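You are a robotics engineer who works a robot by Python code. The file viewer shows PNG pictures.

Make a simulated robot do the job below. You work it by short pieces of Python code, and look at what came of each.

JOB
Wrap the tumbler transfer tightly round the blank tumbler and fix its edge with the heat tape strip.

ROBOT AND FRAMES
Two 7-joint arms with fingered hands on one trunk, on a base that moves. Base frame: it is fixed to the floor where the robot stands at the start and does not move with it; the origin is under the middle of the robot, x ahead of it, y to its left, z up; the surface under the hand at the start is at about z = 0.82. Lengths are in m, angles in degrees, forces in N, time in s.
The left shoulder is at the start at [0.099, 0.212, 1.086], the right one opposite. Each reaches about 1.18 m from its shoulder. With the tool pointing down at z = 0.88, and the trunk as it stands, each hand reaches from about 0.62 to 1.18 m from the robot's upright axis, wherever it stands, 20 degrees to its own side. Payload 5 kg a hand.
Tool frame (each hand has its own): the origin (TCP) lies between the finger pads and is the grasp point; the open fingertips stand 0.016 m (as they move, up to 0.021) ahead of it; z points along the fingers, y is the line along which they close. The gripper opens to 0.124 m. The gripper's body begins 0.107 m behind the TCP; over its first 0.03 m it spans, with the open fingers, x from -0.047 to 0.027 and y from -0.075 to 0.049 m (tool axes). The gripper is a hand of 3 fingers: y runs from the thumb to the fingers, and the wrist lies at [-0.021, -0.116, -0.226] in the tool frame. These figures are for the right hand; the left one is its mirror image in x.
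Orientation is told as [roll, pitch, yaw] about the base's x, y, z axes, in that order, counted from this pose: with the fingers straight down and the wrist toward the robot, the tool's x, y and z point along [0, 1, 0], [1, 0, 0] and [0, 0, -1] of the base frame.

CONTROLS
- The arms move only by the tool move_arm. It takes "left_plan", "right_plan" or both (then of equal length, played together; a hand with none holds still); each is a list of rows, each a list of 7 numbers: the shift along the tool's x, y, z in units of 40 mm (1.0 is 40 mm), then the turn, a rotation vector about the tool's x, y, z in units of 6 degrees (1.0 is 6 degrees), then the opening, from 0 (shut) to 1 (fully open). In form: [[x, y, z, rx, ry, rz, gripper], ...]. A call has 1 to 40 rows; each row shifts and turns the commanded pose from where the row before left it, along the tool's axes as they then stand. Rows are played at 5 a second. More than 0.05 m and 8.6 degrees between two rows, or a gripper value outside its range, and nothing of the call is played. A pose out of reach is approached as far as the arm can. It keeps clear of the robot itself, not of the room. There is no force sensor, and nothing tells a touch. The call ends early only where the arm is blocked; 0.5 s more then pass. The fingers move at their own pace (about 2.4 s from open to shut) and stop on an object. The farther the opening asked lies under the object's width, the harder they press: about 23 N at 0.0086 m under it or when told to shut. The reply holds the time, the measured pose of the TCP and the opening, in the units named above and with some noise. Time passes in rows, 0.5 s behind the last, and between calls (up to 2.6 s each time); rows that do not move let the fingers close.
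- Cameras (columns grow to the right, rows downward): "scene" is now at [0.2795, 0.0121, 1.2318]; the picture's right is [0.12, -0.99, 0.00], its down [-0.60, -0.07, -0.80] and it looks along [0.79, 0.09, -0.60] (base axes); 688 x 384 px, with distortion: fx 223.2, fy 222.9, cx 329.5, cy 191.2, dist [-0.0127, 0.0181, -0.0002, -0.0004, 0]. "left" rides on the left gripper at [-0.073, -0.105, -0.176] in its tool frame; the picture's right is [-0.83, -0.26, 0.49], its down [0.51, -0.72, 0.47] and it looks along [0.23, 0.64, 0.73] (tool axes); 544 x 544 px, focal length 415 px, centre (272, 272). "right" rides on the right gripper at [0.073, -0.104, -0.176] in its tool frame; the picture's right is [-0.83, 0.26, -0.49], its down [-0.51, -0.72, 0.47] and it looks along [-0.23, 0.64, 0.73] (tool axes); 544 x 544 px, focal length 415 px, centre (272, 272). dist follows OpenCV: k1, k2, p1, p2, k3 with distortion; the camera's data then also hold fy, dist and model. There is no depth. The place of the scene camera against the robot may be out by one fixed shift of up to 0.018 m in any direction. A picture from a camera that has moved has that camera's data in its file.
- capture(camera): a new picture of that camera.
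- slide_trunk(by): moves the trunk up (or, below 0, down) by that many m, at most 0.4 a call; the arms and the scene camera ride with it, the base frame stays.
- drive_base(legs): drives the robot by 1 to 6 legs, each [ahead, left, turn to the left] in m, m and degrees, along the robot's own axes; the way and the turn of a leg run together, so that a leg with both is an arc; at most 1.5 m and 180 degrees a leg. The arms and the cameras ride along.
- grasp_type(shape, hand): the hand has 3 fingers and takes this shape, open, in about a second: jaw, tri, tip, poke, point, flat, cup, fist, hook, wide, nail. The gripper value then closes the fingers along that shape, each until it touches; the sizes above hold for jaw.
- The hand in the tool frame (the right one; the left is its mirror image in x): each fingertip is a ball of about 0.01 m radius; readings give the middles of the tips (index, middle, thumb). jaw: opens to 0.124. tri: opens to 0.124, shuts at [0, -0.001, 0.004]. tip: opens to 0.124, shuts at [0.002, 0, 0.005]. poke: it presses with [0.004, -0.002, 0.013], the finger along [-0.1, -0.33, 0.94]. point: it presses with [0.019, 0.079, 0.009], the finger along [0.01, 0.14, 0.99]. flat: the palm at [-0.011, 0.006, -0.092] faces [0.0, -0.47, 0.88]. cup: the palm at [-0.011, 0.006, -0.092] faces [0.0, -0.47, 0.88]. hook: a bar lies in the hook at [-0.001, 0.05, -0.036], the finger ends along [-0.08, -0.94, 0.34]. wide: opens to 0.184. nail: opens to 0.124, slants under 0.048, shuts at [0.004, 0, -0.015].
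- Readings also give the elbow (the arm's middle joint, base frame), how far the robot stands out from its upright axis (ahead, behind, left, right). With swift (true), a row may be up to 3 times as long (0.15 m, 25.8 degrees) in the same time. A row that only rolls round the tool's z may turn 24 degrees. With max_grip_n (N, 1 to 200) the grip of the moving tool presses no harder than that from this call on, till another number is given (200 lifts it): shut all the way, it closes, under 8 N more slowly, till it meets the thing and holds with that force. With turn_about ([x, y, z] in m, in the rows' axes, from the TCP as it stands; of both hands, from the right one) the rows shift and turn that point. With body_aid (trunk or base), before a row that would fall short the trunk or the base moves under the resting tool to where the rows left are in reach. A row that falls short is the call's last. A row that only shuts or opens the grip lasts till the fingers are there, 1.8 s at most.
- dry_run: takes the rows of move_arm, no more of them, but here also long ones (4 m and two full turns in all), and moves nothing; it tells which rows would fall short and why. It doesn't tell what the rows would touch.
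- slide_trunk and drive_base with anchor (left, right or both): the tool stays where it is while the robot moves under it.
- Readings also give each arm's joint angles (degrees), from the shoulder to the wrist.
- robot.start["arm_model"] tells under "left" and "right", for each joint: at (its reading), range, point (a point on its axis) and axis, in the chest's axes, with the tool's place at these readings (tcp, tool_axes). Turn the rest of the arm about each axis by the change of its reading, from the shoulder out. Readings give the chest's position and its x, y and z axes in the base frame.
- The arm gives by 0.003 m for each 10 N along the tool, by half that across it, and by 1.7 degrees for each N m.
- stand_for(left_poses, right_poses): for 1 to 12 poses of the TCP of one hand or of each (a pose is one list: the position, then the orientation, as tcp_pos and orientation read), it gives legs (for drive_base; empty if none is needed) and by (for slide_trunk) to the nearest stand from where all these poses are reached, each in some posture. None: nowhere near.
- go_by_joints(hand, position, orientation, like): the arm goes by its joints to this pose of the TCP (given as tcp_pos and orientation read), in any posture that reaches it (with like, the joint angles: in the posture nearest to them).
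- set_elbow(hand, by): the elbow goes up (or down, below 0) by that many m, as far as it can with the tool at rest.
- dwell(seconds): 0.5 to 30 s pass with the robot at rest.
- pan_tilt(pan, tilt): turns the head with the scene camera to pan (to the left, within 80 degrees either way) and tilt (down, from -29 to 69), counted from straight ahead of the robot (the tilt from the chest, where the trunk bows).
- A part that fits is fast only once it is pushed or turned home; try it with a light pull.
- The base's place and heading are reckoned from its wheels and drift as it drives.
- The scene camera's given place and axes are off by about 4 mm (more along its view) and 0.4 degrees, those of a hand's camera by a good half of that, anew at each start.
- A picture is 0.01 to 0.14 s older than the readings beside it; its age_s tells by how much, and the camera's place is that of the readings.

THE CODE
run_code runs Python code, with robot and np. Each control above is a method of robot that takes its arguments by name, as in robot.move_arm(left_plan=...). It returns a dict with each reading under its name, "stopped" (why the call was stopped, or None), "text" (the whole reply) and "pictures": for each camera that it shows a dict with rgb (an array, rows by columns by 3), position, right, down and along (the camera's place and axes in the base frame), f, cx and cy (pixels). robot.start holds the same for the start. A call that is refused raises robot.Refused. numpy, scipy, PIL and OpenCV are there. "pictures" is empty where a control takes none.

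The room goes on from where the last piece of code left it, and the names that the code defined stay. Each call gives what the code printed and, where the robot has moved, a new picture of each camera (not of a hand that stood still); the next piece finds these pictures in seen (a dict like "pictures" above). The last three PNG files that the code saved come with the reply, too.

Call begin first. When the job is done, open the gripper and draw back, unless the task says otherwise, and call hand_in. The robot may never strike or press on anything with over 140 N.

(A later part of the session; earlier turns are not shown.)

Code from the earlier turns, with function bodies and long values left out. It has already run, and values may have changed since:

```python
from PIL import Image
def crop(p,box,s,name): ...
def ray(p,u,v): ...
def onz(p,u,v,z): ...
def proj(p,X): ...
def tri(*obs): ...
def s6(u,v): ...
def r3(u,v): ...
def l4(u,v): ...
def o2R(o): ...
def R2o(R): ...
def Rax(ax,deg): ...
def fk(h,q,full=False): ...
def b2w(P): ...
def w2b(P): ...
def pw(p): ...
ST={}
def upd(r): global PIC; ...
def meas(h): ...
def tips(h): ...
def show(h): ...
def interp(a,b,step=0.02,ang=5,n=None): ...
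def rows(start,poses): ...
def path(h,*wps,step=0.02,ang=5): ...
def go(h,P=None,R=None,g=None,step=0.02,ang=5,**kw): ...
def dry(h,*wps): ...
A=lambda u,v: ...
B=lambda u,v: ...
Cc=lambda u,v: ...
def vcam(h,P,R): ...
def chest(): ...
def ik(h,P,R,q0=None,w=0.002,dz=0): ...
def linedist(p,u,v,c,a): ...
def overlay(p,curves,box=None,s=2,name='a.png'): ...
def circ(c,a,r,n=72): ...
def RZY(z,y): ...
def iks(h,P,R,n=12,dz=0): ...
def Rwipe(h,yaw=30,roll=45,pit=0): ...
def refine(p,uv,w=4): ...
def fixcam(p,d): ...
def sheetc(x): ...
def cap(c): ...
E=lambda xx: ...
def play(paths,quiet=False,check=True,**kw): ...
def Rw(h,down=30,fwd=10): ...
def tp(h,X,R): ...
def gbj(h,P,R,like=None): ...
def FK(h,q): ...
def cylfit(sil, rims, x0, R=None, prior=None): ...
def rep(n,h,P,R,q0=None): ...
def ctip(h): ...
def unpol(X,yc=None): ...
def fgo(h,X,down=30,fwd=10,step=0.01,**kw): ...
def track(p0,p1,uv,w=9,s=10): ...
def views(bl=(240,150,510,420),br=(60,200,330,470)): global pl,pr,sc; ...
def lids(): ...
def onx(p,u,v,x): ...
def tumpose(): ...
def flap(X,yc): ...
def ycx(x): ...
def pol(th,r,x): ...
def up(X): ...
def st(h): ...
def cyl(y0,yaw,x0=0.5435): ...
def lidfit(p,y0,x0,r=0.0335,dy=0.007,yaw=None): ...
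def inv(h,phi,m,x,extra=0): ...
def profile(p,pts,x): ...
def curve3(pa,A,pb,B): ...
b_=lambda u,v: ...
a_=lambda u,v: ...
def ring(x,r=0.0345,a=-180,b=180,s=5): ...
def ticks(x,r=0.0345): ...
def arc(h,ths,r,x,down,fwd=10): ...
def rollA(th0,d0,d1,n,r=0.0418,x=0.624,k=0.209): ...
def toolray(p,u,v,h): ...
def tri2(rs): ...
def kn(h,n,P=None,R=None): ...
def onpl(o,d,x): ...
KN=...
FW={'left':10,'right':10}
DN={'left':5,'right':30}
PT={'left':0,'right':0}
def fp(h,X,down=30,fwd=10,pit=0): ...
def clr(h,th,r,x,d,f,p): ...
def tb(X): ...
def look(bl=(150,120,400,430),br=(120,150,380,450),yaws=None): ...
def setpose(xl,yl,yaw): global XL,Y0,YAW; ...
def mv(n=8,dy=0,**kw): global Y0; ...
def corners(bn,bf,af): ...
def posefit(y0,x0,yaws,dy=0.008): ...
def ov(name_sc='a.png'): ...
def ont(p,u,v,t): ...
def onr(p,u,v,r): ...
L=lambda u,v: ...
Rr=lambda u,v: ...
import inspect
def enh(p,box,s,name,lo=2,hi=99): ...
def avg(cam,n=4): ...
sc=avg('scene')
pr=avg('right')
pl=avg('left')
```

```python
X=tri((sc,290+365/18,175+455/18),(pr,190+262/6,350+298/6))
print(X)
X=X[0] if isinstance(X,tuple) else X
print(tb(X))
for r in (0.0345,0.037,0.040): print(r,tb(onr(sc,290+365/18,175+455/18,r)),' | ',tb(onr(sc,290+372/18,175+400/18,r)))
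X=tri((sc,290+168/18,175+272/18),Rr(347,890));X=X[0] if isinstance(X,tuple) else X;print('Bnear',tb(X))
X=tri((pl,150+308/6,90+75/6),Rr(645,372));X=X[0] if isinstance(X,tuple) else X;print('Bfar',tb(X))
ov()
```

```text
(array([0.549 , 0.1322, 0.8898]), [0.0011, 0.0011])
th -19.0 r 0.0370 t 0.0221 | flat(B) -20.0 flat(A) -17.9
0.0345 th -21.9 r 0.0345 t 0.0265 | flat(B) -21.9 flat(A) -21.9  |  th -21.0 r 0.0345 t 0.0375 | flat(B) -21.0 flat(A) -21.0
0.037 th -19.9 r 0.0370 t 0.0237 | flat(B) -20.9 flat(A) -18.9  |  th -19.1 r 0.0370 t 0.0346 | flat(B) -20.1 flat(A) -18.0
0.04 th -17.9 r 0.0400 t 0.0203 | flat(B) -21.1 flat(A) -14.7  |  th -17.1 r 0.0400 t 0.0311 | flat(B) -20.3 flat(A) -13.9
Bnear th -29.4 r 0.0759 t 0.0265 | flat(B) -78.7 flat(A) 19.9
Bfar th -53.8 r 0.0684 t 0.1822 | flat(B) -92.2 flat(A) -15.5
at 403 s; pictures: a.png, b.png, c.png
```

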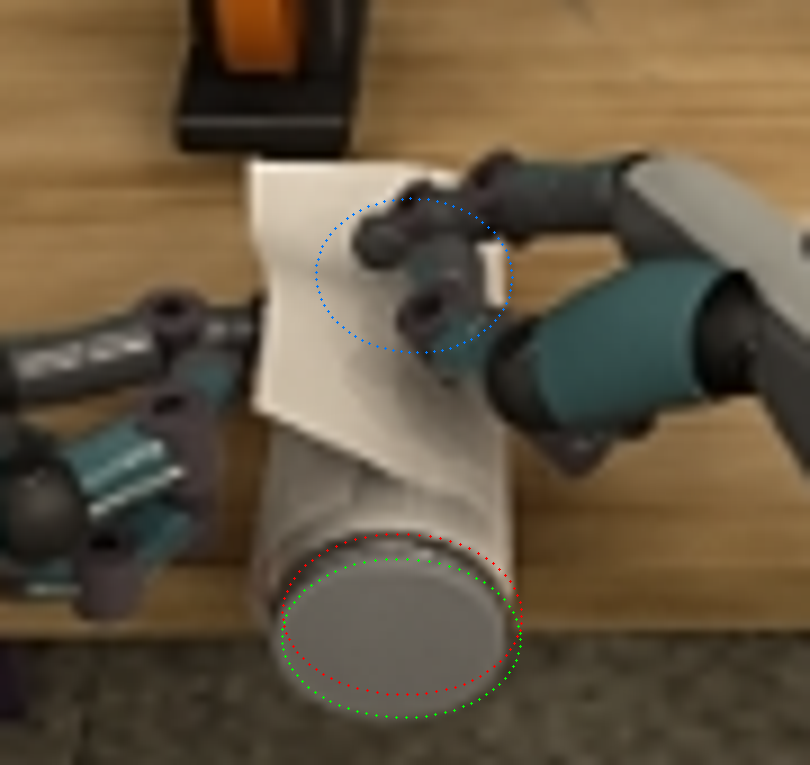

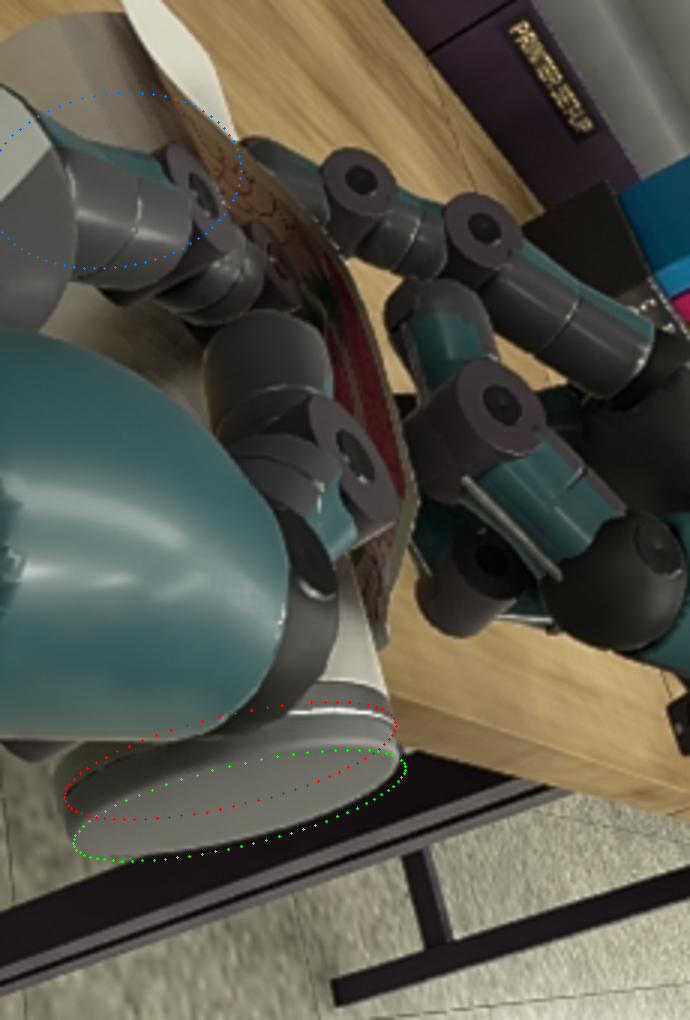

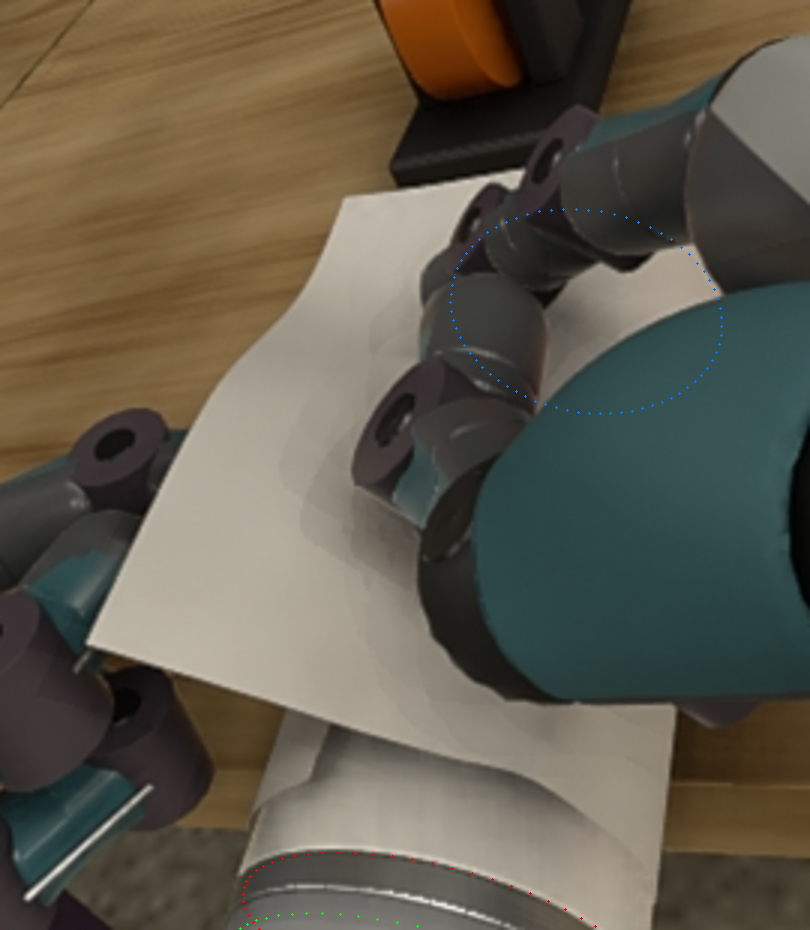

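```python
for u,v in [(75,385),(130,322),(200,280),(280,264),(370,265)]:
    print((u,v),[tb(ont(pl,150+u/6,90+v/6,t)).split('|')[0] for t in (0.175,0.182,0.189)])
for u,v in [(172,620),(190,560),(250,505),(310,475),(365,455)]:
    print((u,v),[tb(ont(sc,290+u/18,175+v/18,t)).split('|')[0] for t in (0.022,0.027)])
for u,v in [(140,385),(160,350),(210,318),(262,298),(600,272),(700,295),(800,358),(900,440),(945,500)]:
    print((u,v),[tb(ont(pr,190+u/6,350+v/6,t)).split('|')[0] for t in (0.022,0.027)])
print(DN,FW,PT)
```

```text
(75, 385) ['th -93.4 r 0.0469 t 0.1750 ', 'th -99.3 r 0.0422 t 0.1820 ', 'th -106.6 r 0.0382 t 0.1890 ']
(130, 322) ['th -80.3 r 0.0500 t 0.1750 ', 'th -83.9 r 0.0446 t 0.1820 ', 'th -88.5 r 0.0393 t 0.1890 ']
(200, 280) ['th -69.1 r 0.0518 t 0.1750 ', 'th -70.9 r 0.0458 t 0.1820 ', 'th -73.1 r 0.0400 t 0.1890 ']
(280, 264) ['th -58.7 r 0.0513 t 0.1750 ', 'th -58.7 r 0.0452 t 0.1820 ', 'th -58.8 r 0.0391 t 0.1890 ']
(370, 265) ['th -46.9 r 0.0501 t 0.1750 ', 'th -44.9 r 0.0441 t 0.1820 ', 'th -42.3 r 0.0383 t 0.1890 ']
(172, 620) ['th -85.1 r 0.0422 t 0.0220 ', 'th -92.2 r 0.0429 t 0.0270 ']
(190, 560) ['th -67.4 r 0.0416 t 0.0220 ', 'th -74.6 r 0.0406 t 0.0270 ']
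(250, 505) ['th -47.2 r 0.0396 t 0.0220 ', 'th -53.7 r 0.0369 t 0.0270 ']
(310, 475) ['th -31.8 r 0.0385 t 0.0220 ', 'th -37.0 r 0.0347 t 0.0270 ']
(365, 455) ['th -18.8 r 0.0385 t 0.0220 ', 'th -22.3 r 0.0341 t 0.0270 ']
(140, 385) ['th -60.7 r 0.0370 t 0.0220 ', 'th -78.5 r 0.0406 t 0.0270 ']
(160, 350) ['th -47.5 r 0.0362 t 0.0220 ', 'th -66.4 r 0.0370 t 0.0270 ']
(210, 318) ['th -32.0 r 0.0354 t 0.0220 ', 'th -50.9 r 0.0329 t 0.0270 ']
(262, 298) ['th -20.0 r 0.0355 t 0.0220 ', 'th -37.3 r 0.0305 t 0.0270 ']
(600, 272) ['th 26.3 r 0.0426 t 0.0220 ', 'th 26.1 r 0.0327 t 0.0270 ']
(700, 295) ['th 36.0 r 0.0435 t 0.0220 ', 'th 39.3 r 0.0339 t 0.0270 ']
(800, 358) ['th 49.0 r 0.0402 t 0.0220 ', 'th 57.5 r 0.0314 t 0.0270 ']
(900, 440) ['th 67.6 r 0.0372 t 0.0220 ', 'th 82.7 r 0.0310 t 0.0270 ']
(945, 500) ['th 82.7 r 0.0355 t 0.0220 ', 'th 101.2 r 0.0323 t 0.0270 ']
{'left': np.float64(4.0), 'right': np.float64(36.0)} {'left': np.float64(-8.0), 'right': np.float64(2.0)} {'left': np.float64(8.0), 'right': np.float64(0.0)}
at 403 s; pictures: none, as the robot has not moved
```

```python
clr('left',-21,0.041,0.611,4,-8,8);clr('left',-12,0.041,0.611,4,-8,8)
mv(4,left=(-22,0.0412,0.611),right=(-12,0.0415,0.656))
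mv(6,left=(-15,0.0412,0.611),right=(-2,0.0412,0.656))
look((150,70,440,470),(60,100,400,520))
```

```text
left (-21, 0.611, 4, -8, 8) ['PIP th -80.1 r 0.0631 t 0.0428 z0.866', 'thumb th -46.8 r 0.0719 t 0.0508 z0.904']
left (-12, 0.611, 4, -8, 8) ['PIP th -77.3 r 0.0574 t 0.0427 z0.867', 'thumb th -42.2 r 0.0688 t 0.0507 z0.906']
left cmd (-15.0, 0.0412, 0.611) meas (-18.9, 0.0417, 0.6122) tip [-0.0178, 0.0779, -0.0015] q4,6 119.1 11.0
right cmd (-2.0, 0.0412, 0.656) meas (-1.5, 0.0424, 0.6565) tip [0.0193, 0.0779, 0.0006] q4,6 124.3 -53.9
L lid was 0.12 now score,x,y,yaw (0.191, 0.528, 0.1178, 0.5)
R lid was 0.12 now score,x,y,yaw (0.123, 0.525, 0.1182, 0.5)
at 406 s; pictures: scene, right, left, a.png, b.png, c.png
```

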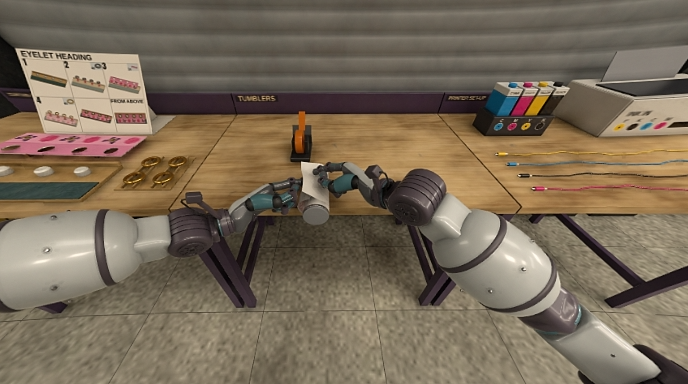

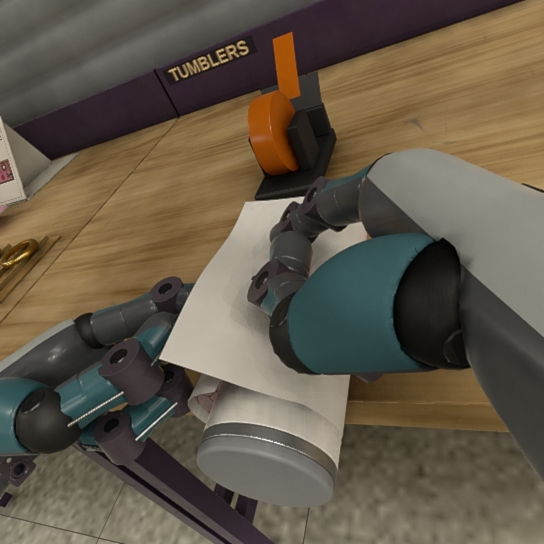

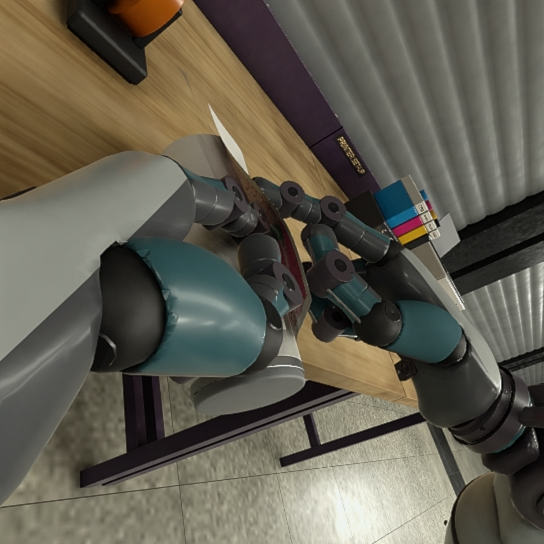

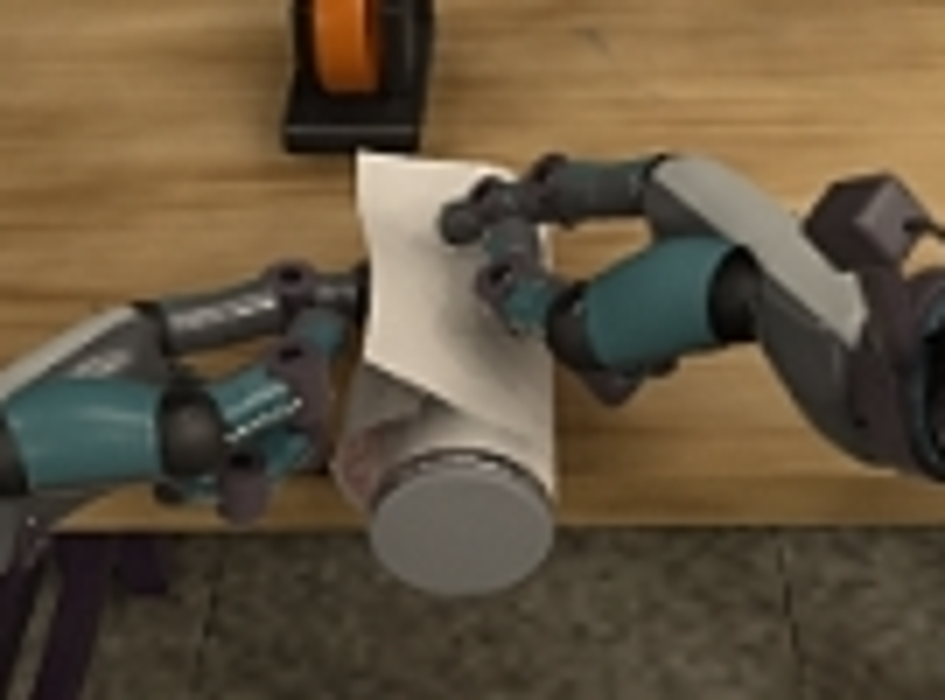

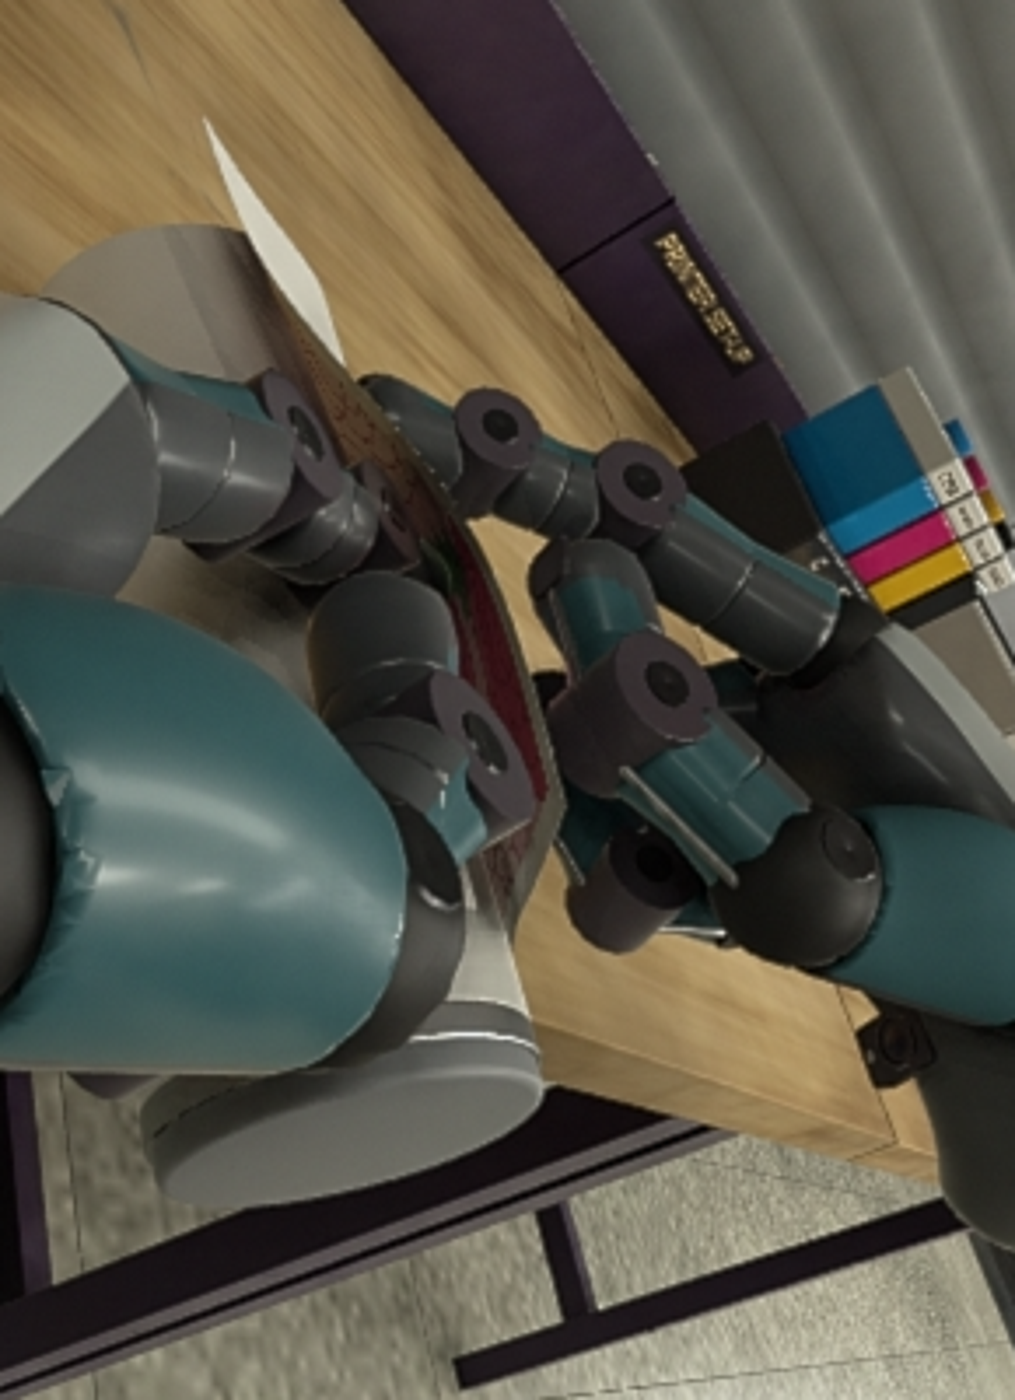

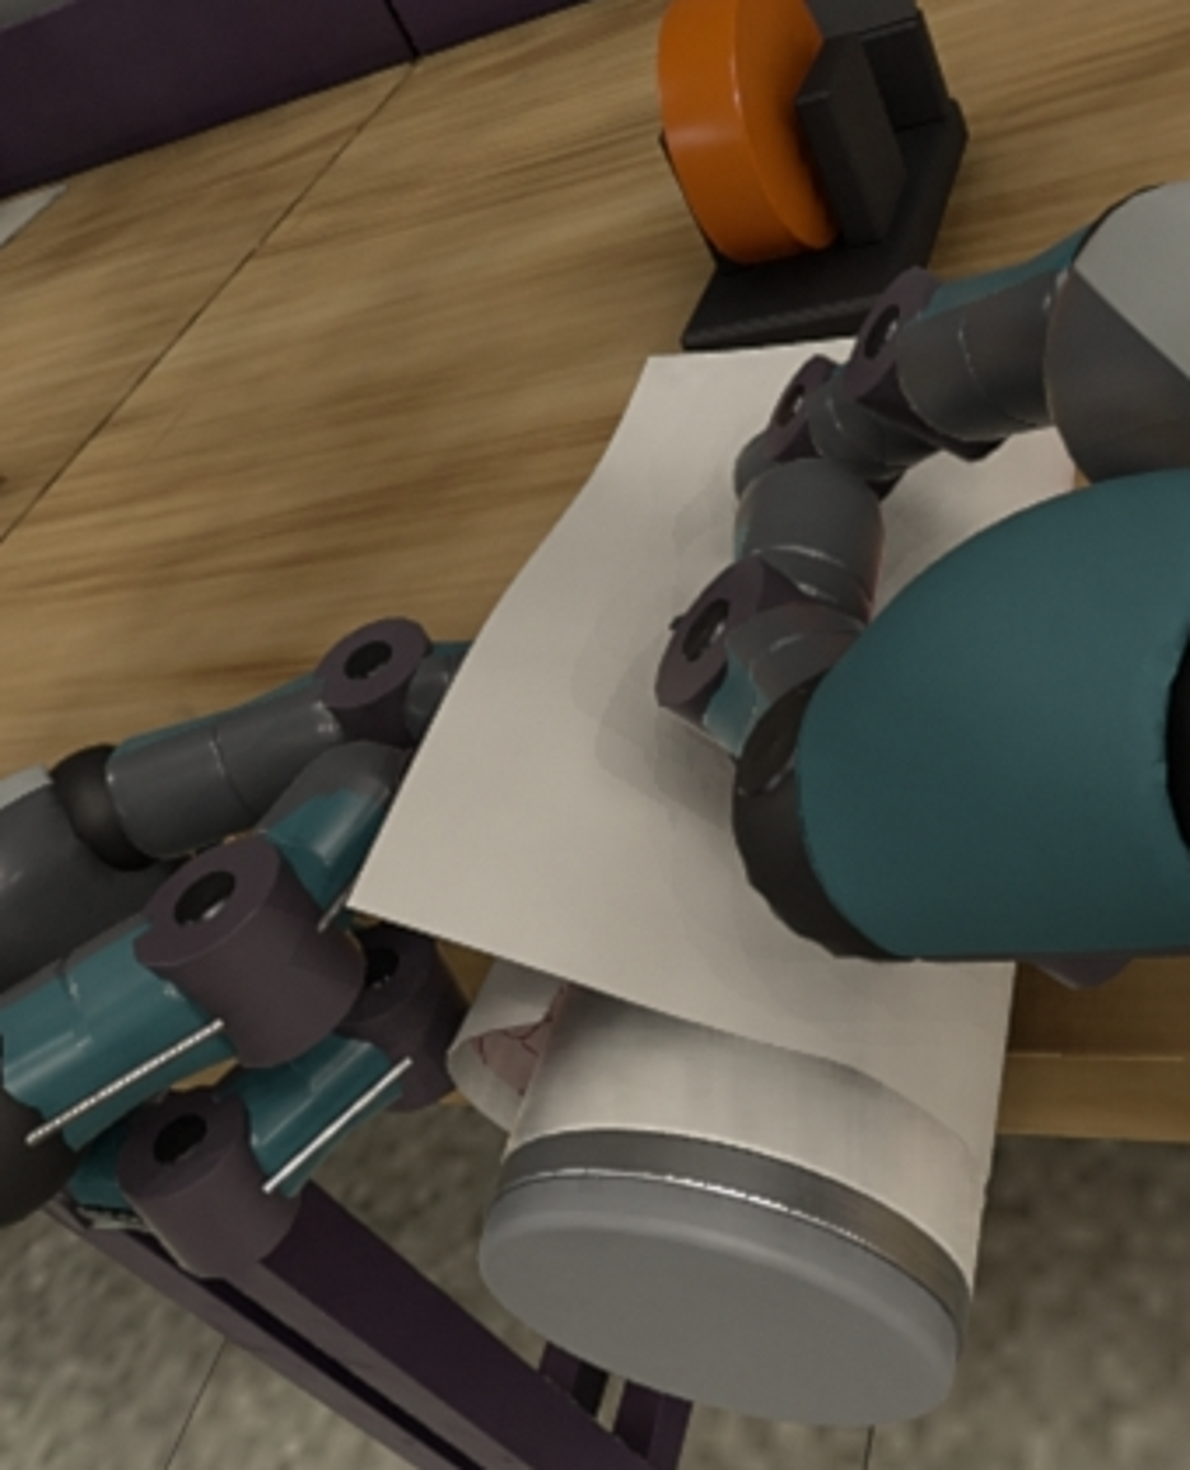

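```python
setpose(0.5265,0.118,0.5)
sc=avg('scene');pr=avg('right');pl=avg('left')
enh(sc,(285,170,335,225),18,'a.png',10,99)
enh(pr,(160,340,280,440),9,'c.png',5,99)
enh(pl,(150,110,330,330),5,'b.png',3,90)
```

```text
at 406 s; pictures: a.png, c.png, b.png
```

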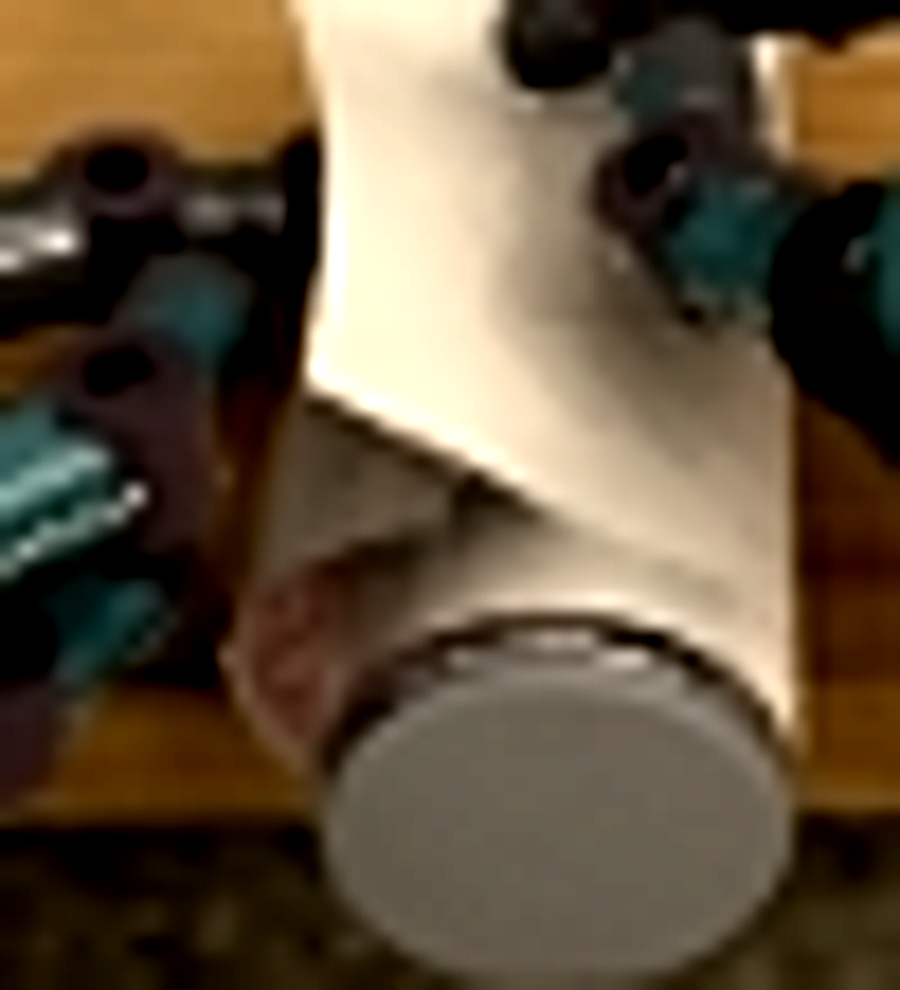

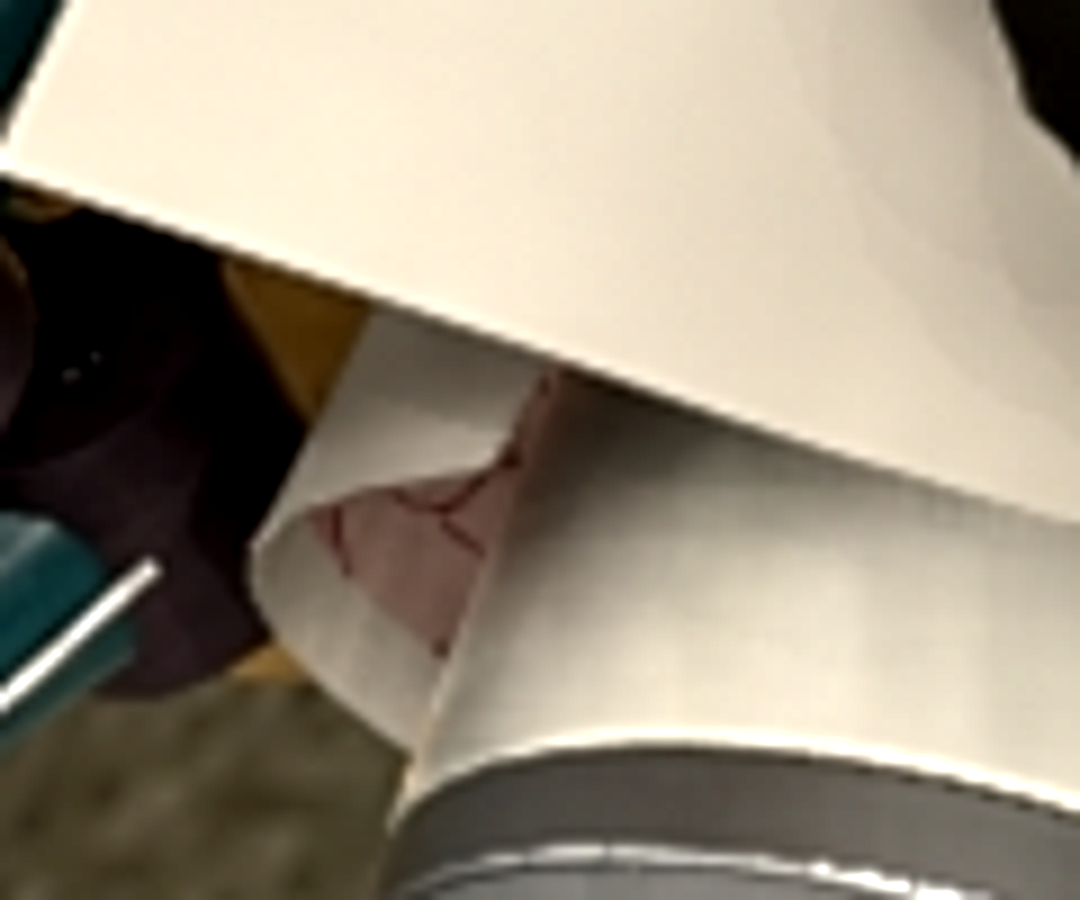

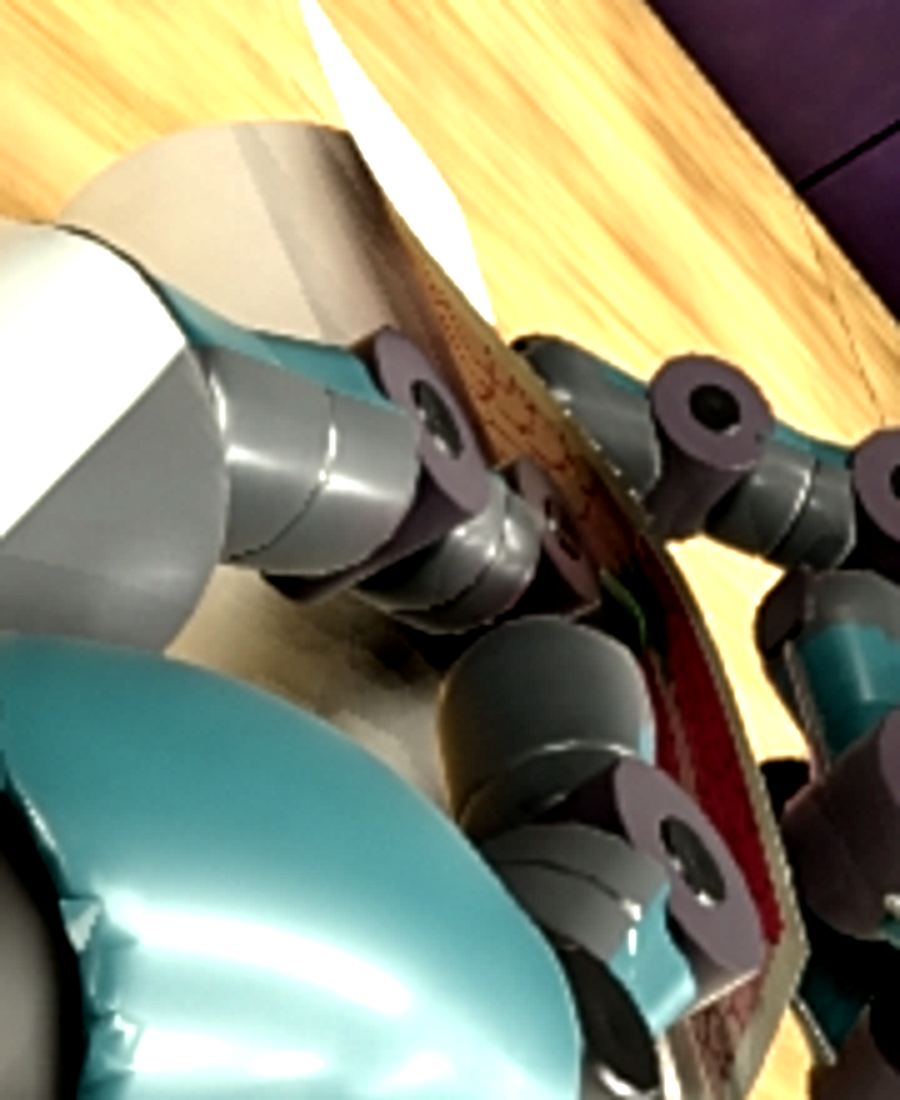

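```python
X,e=tri((sc,285+452/18,170+520/18),(pr,160+505/9,340+458/9));print(tb(X),e);t=0.026
for u,v in [(225,660),(260,600),(340,555),(452,520),(280,750)]:
    print((u,v),[tb(ont(sc,285+u/18,170+v/18,t)).split('|')[0] for t in (0.022,0.027,0.032)])
for u,v in [(410,755),(300,670),(252,570),(300,515),(400,485),(505,458)]:
    print((u,v),[tb(ont(pr,160+u/9,340+v/9,t)).split('|')[0] for t in (0.022,0.027,0.032)])
for u,v in [(60,222),(130,155),(230,122),(345,130)]:
    print((u,v),[tb(ont(pl,150+u/5,110+v/5,t)).split('|')[0] for t in (0.175,0.182,0.189)])
for h in ('left','right'):
    print(h,[tb(x).split('|')[0] for x in tips(h)])
```

```text
th -19.7 r 0.0429 t 0.0227 | flat(B) -25.6 flat(A) -13.8 [0.0004, 0.0004]
(225, 660) ['th -73.2 r 0.0504 t 0.0220 ', 'th -79.2 r 0.0500 t 0.0270 ', 'th -85.2 r 0.0503 t 0.0320 ']
(260, 600) ['th -57.8 r 0.0499 t 0.0220 ', 'th -63.5 r 0.0481 t 0.0270 ', 'th -69.4 r 0.0469 t 0.0320 ']
(340, 555) ['th -40.8 r 0.0465 t 0.0220 ', 'th -45.8 r 0.0434 t 0.0270 ', 'th -51.4 r 0.0407 t 0.0320 ']
(452, 520) ['th -19.2 r 0.0442 t 0.0220 ', 'th -22.2 r 0.0398 t 0.0270 ', 'th -25.8 r 0.0356 t 0.0320 ']
(280, 750) ['th -96.0 r 0.0423 t 0.0220 ', 'th -102.9 r 0.0440 t 0.0270 ', 'th -109.2 r 0.0463 t 0.0320 ']
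(410, 755) ['th -80.6 r 0.0399 t 0.0220 ', 'th -94.9 r 0.0478 t 0.0270 ', 'th -104.8 r 0.0577 t 0.0320 ']
(300, 670) ['th -67.9 r 0.0446 t 0.0220 ', 'th -82.3 r 0.0501 t 0.0270 ', 'th -93.3 r 0.0581 t 0.0320 ']
(252, 570) ['th -52.9 r 0.0471 t 0.0220 ', 'th -67.3 r 0.0495 t 0.0270 ', 'th -79.7 r 0.0546 t 0.0320 ']
(300, 515) ['th -41.3 r 0.0462 t 0.0220 ', 'th -56.0 r 0.0460 t 0.0270 ', 'th -69.9 r 0.0488 t 0.0320 ']
(400, 485) ['th -29.9 r 0.0439 t 0.0220 ', 'th -44.8 r 0.0412 t 0.0270 ', 'th -60.5 r 0.0416 t 0.0320 ']
(505, 458) ['th -18.4 r 0.0431 t 0.0220 ', 'th -32.1 r 0.0382 t 0.0270 ', 'th -48.7 r 0.0359 t 0.0320 ']
(60, 222) ['th -94.8 r 0.0442 t 0.1750 ', 'th -101.2 r 0.0398 t 0.1820 ', 'th -109.0 r 0.0359 t 0.1890 ']
(130, 155) ['th -75.9 r 0.0476 t 0.1750 ', 'th -78.9 r 0.0419 t 0.1820 ', 'th -82.9 r 0.0363 t 0.1890 ']
(230, 122) ['th -58.2 r 0.0481 t 0.1750 ', 'th -58.1 r 0.0421 t 0.1820 ', 'th -57.9 r 0.0360 t 0.1890 ']
(345, 130) ['th -38.4 r 0.0462 t 0.1750 ', 'th -34.7 r 0.0406 t 0.1820 ', 'th -29.8 r 0.0353 t 0.1890 ']
left ['th -21.4 r 0.0424 t 0.0858 ', 'th -76.6 r 0.1000 t 0.0079 ', 'th -44.8 r 0.0727 t 0.0510 ']
right ['th -4.2 r 0.0425 t 0.1300 ', 'th 52.2 r 0.0876 t 0.0397 ', 'th 17.8 r 0.0668 t 0.0877 ']
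at 406 s; pictures: none, as the robot has not moved
```

```python
clr('left',-19,0.0415,0.611,4,-8,8)
for th,r,d,f,p in [(-25,0.045,4,2,8),(-25,0.045,4,6,8),(-32,0.046,4,8,8),(-32,0.046,4,12,8),(-32,0.046,0,10,8),(-40,0.046,4,16,8),(-40,0.046,0,14,14),(-32,0.046,4,10,16)]:
    w=clr('left',th,r,0.611,d,f,p)
print(KN)
```

```text
left (-19, 0.611, 4, -8, 8) ['PIP th -79.1 r 0.0621 t 0.0433 z0.867', 'thumb th -45.6 r 0.0717 t 0.0513 z0.905']
left (-25, 0.611, 4, 2, 8) ['PIP th -76.9 r 0.0609 t 0.0361 z0.869', 'thumb th -43.9 r 0.0723 t 0.0452 z0.907']
left (-25, 0.611, 4, 6, 8) ['PIP th -76.0 r 0.0579 t 0.0335 z0.869', 'thumb th -42.2 r 0.0704 t 0.0431 z0.907']
left (-32, 0.611, 4, 8, 8) ['PIP th -78.4 r 0.0611 t 0.0324 z0.867', 'thumb th -45.4 r 0.0718 t 0.0422 z0.905']
left (-32, 0.611, 4, 12, 8) ['PIP th -77.7 r 0.0577 t 0.0302 z0.867', 'thumb th -43.6 r 0.0696 t 0.0404 z0.905']
left (-32, 0.611, 0, 10, 8) ['PIP th -79.8 r 0.0566 t 0.0309 z0.865', 'thumb th -45.7 r 0.0697 t 0.0410 z0.904']
left (-40, 0.611, 4, 16, 8) ['PIP th -81.6 r 0.0587 t 0.0283 z0.863', 'thumb th -46.9 r 0.0684 t 0.0389 z0.901']
left (-40, 0.611, 0, 14, 14) ['PIP th -77.6 r 0.0588 t 0.0262 z0.867', 'thumb th -46.1 r 0.0720 t 0.0407 z0.905']
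left (-32, 0.611, 4, 10, 16) ['PIP th -71.0 r 0.0615 t 0.0281 z0.875', 'thumb th -41.3 r 0.0751 t 0.0433 z0.911']
{'PIP': array([-0.017 ,  0.0336, -0.0394]), 'DIP': array([-0.015 , -0.0083, -0.0503]), 'thumb': array([ 0.0227,  0.0372, -0.0329])}
at 406 s; pictures: none, as the robot has not moved
```

```python
clr('left',-25,0.045,0.616,2,8,8)
mv(8,left=(-25,0.045,0.616,2,8,8),right=(-4,0.0408,0.656))
look((150,70,440,470),(60,100,400,520))
```

```text
left (-25, 0.616, 2, 8, 8) ['PIP th -76.5 r 0.0548 t 0.0372 z0.868', 'thumb th -41.8 r 0.0688 t 0.0470 z0.906']
left cmd (-25.0, 0.045, 0.616) meas (-23.3, 0.0449, 0.6164) tip [-0.0181, 0.078, 0.0004] q4,6 127.2 -21.7
right cmd (-4.0, 0.0408, 0.656) meas (-4.3, 0.0433, 0.656) tip [0.0201, 0.0775, 0.0005] q4,6 124.4 -53.6
L lid was 0.118 now score,x,y,yaw (0.152, 0.527, 0.119, 0.5)
R lid was 0.118 now score,x,y,yaw (0.12, 0.524, 0.1162, 2.5)
at 409 s; pictures: scene, left, a.png, b.png, c.png
```

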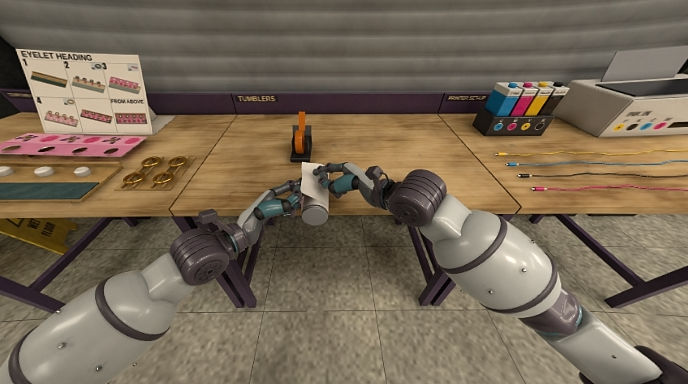

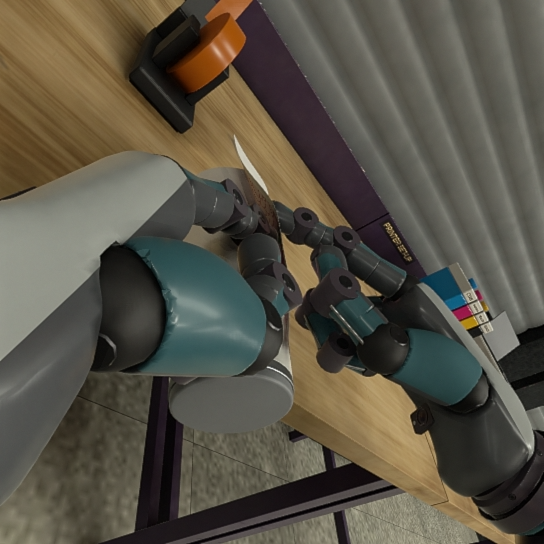

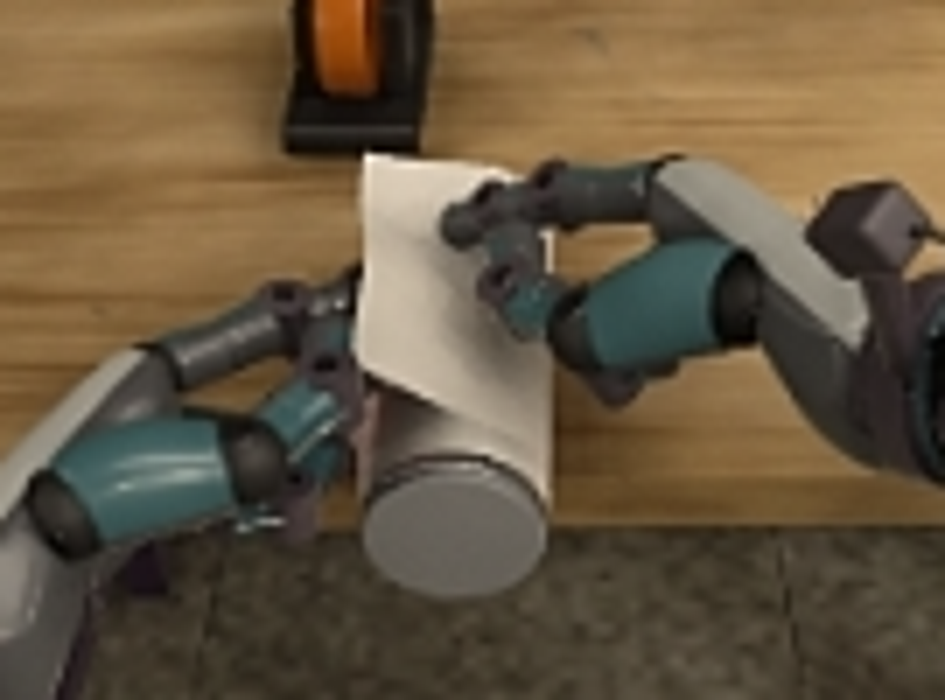

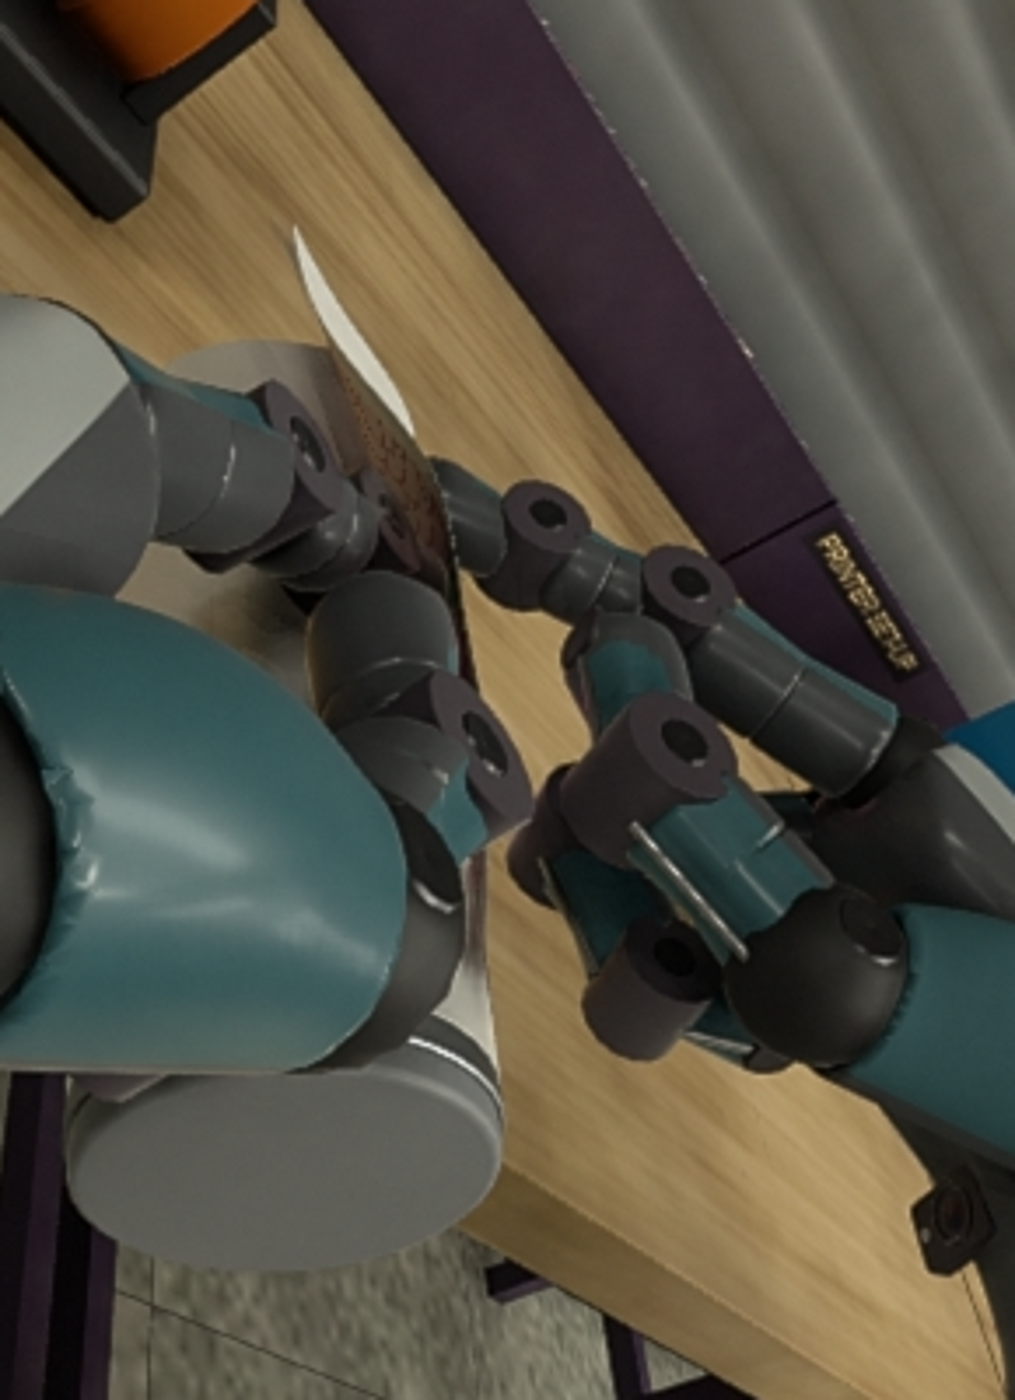

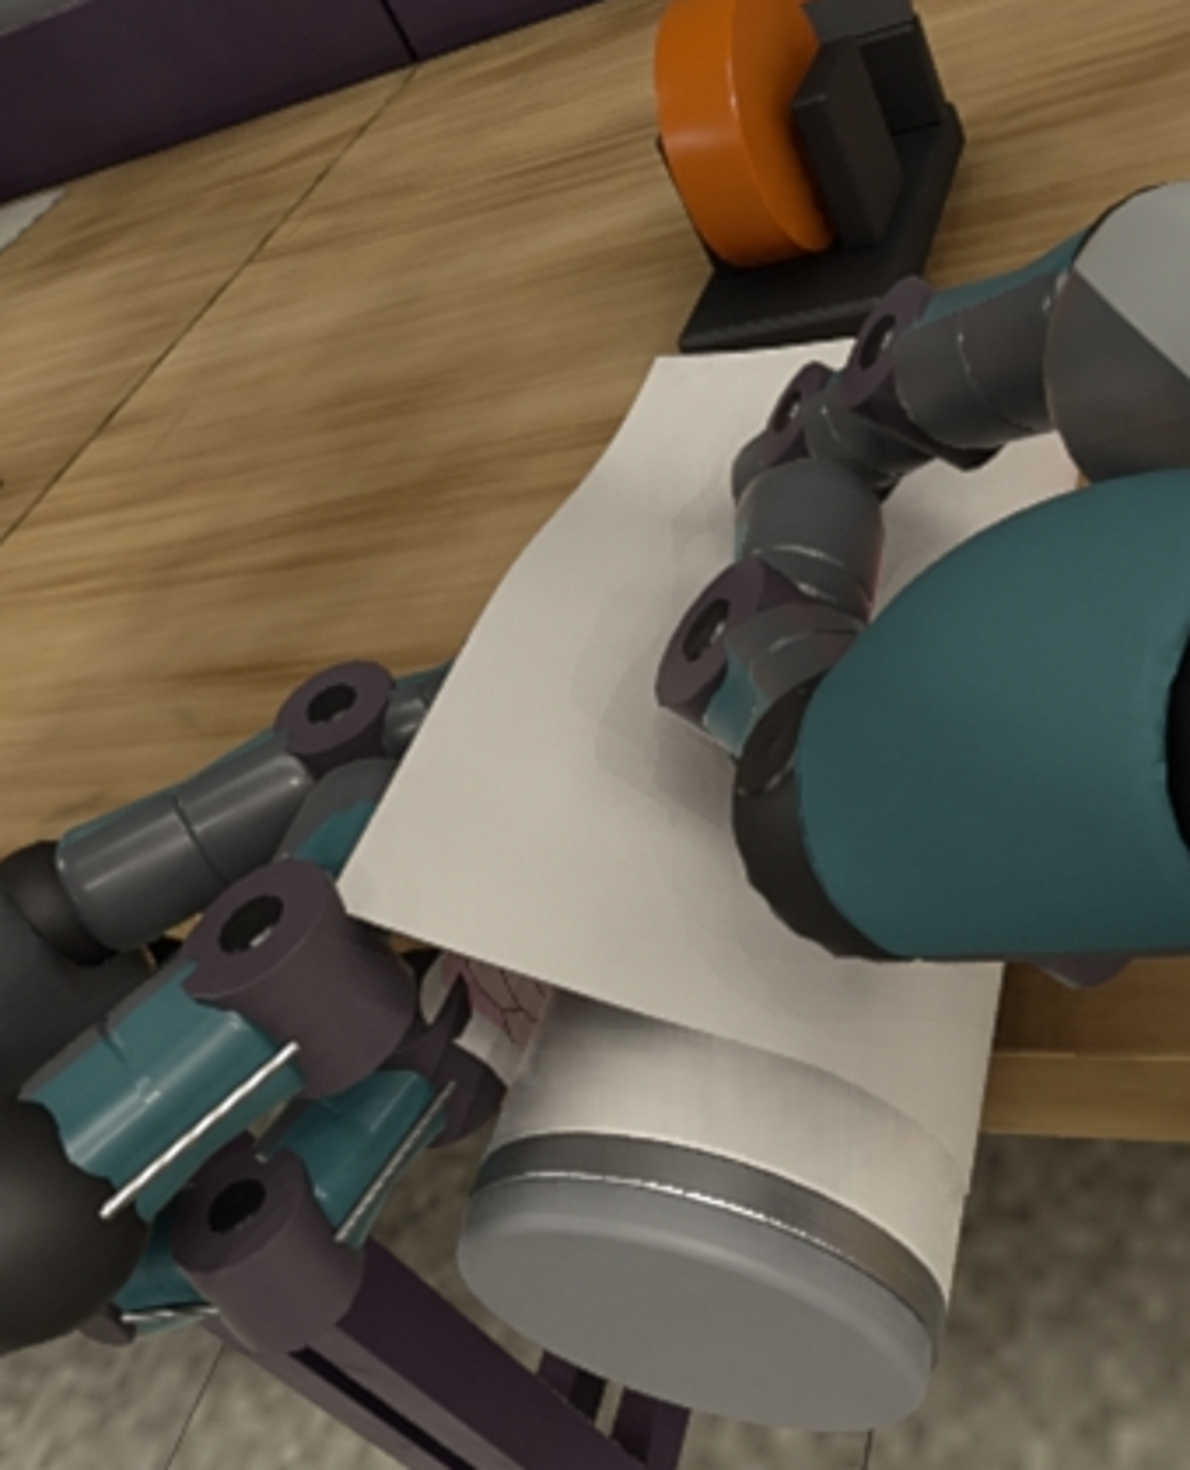

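```python
sc=avg('scene');pr=avg('right');pl=avg('left')
enh(sc,(285,170,335,225),18,'a.png',3,99)
enh(pr,(150,340,260,440),10,'c.png',1,95)
enh(pl,(170,130,330,330),5,'b.png',3,90)
print(ST['left_joint angles'])
```

```text
[42.2, 46.0, -28.8, 127.2, 41.4, -21.7, 97.9]
at 409 s; pictures: a.png, c.png, b.png
```

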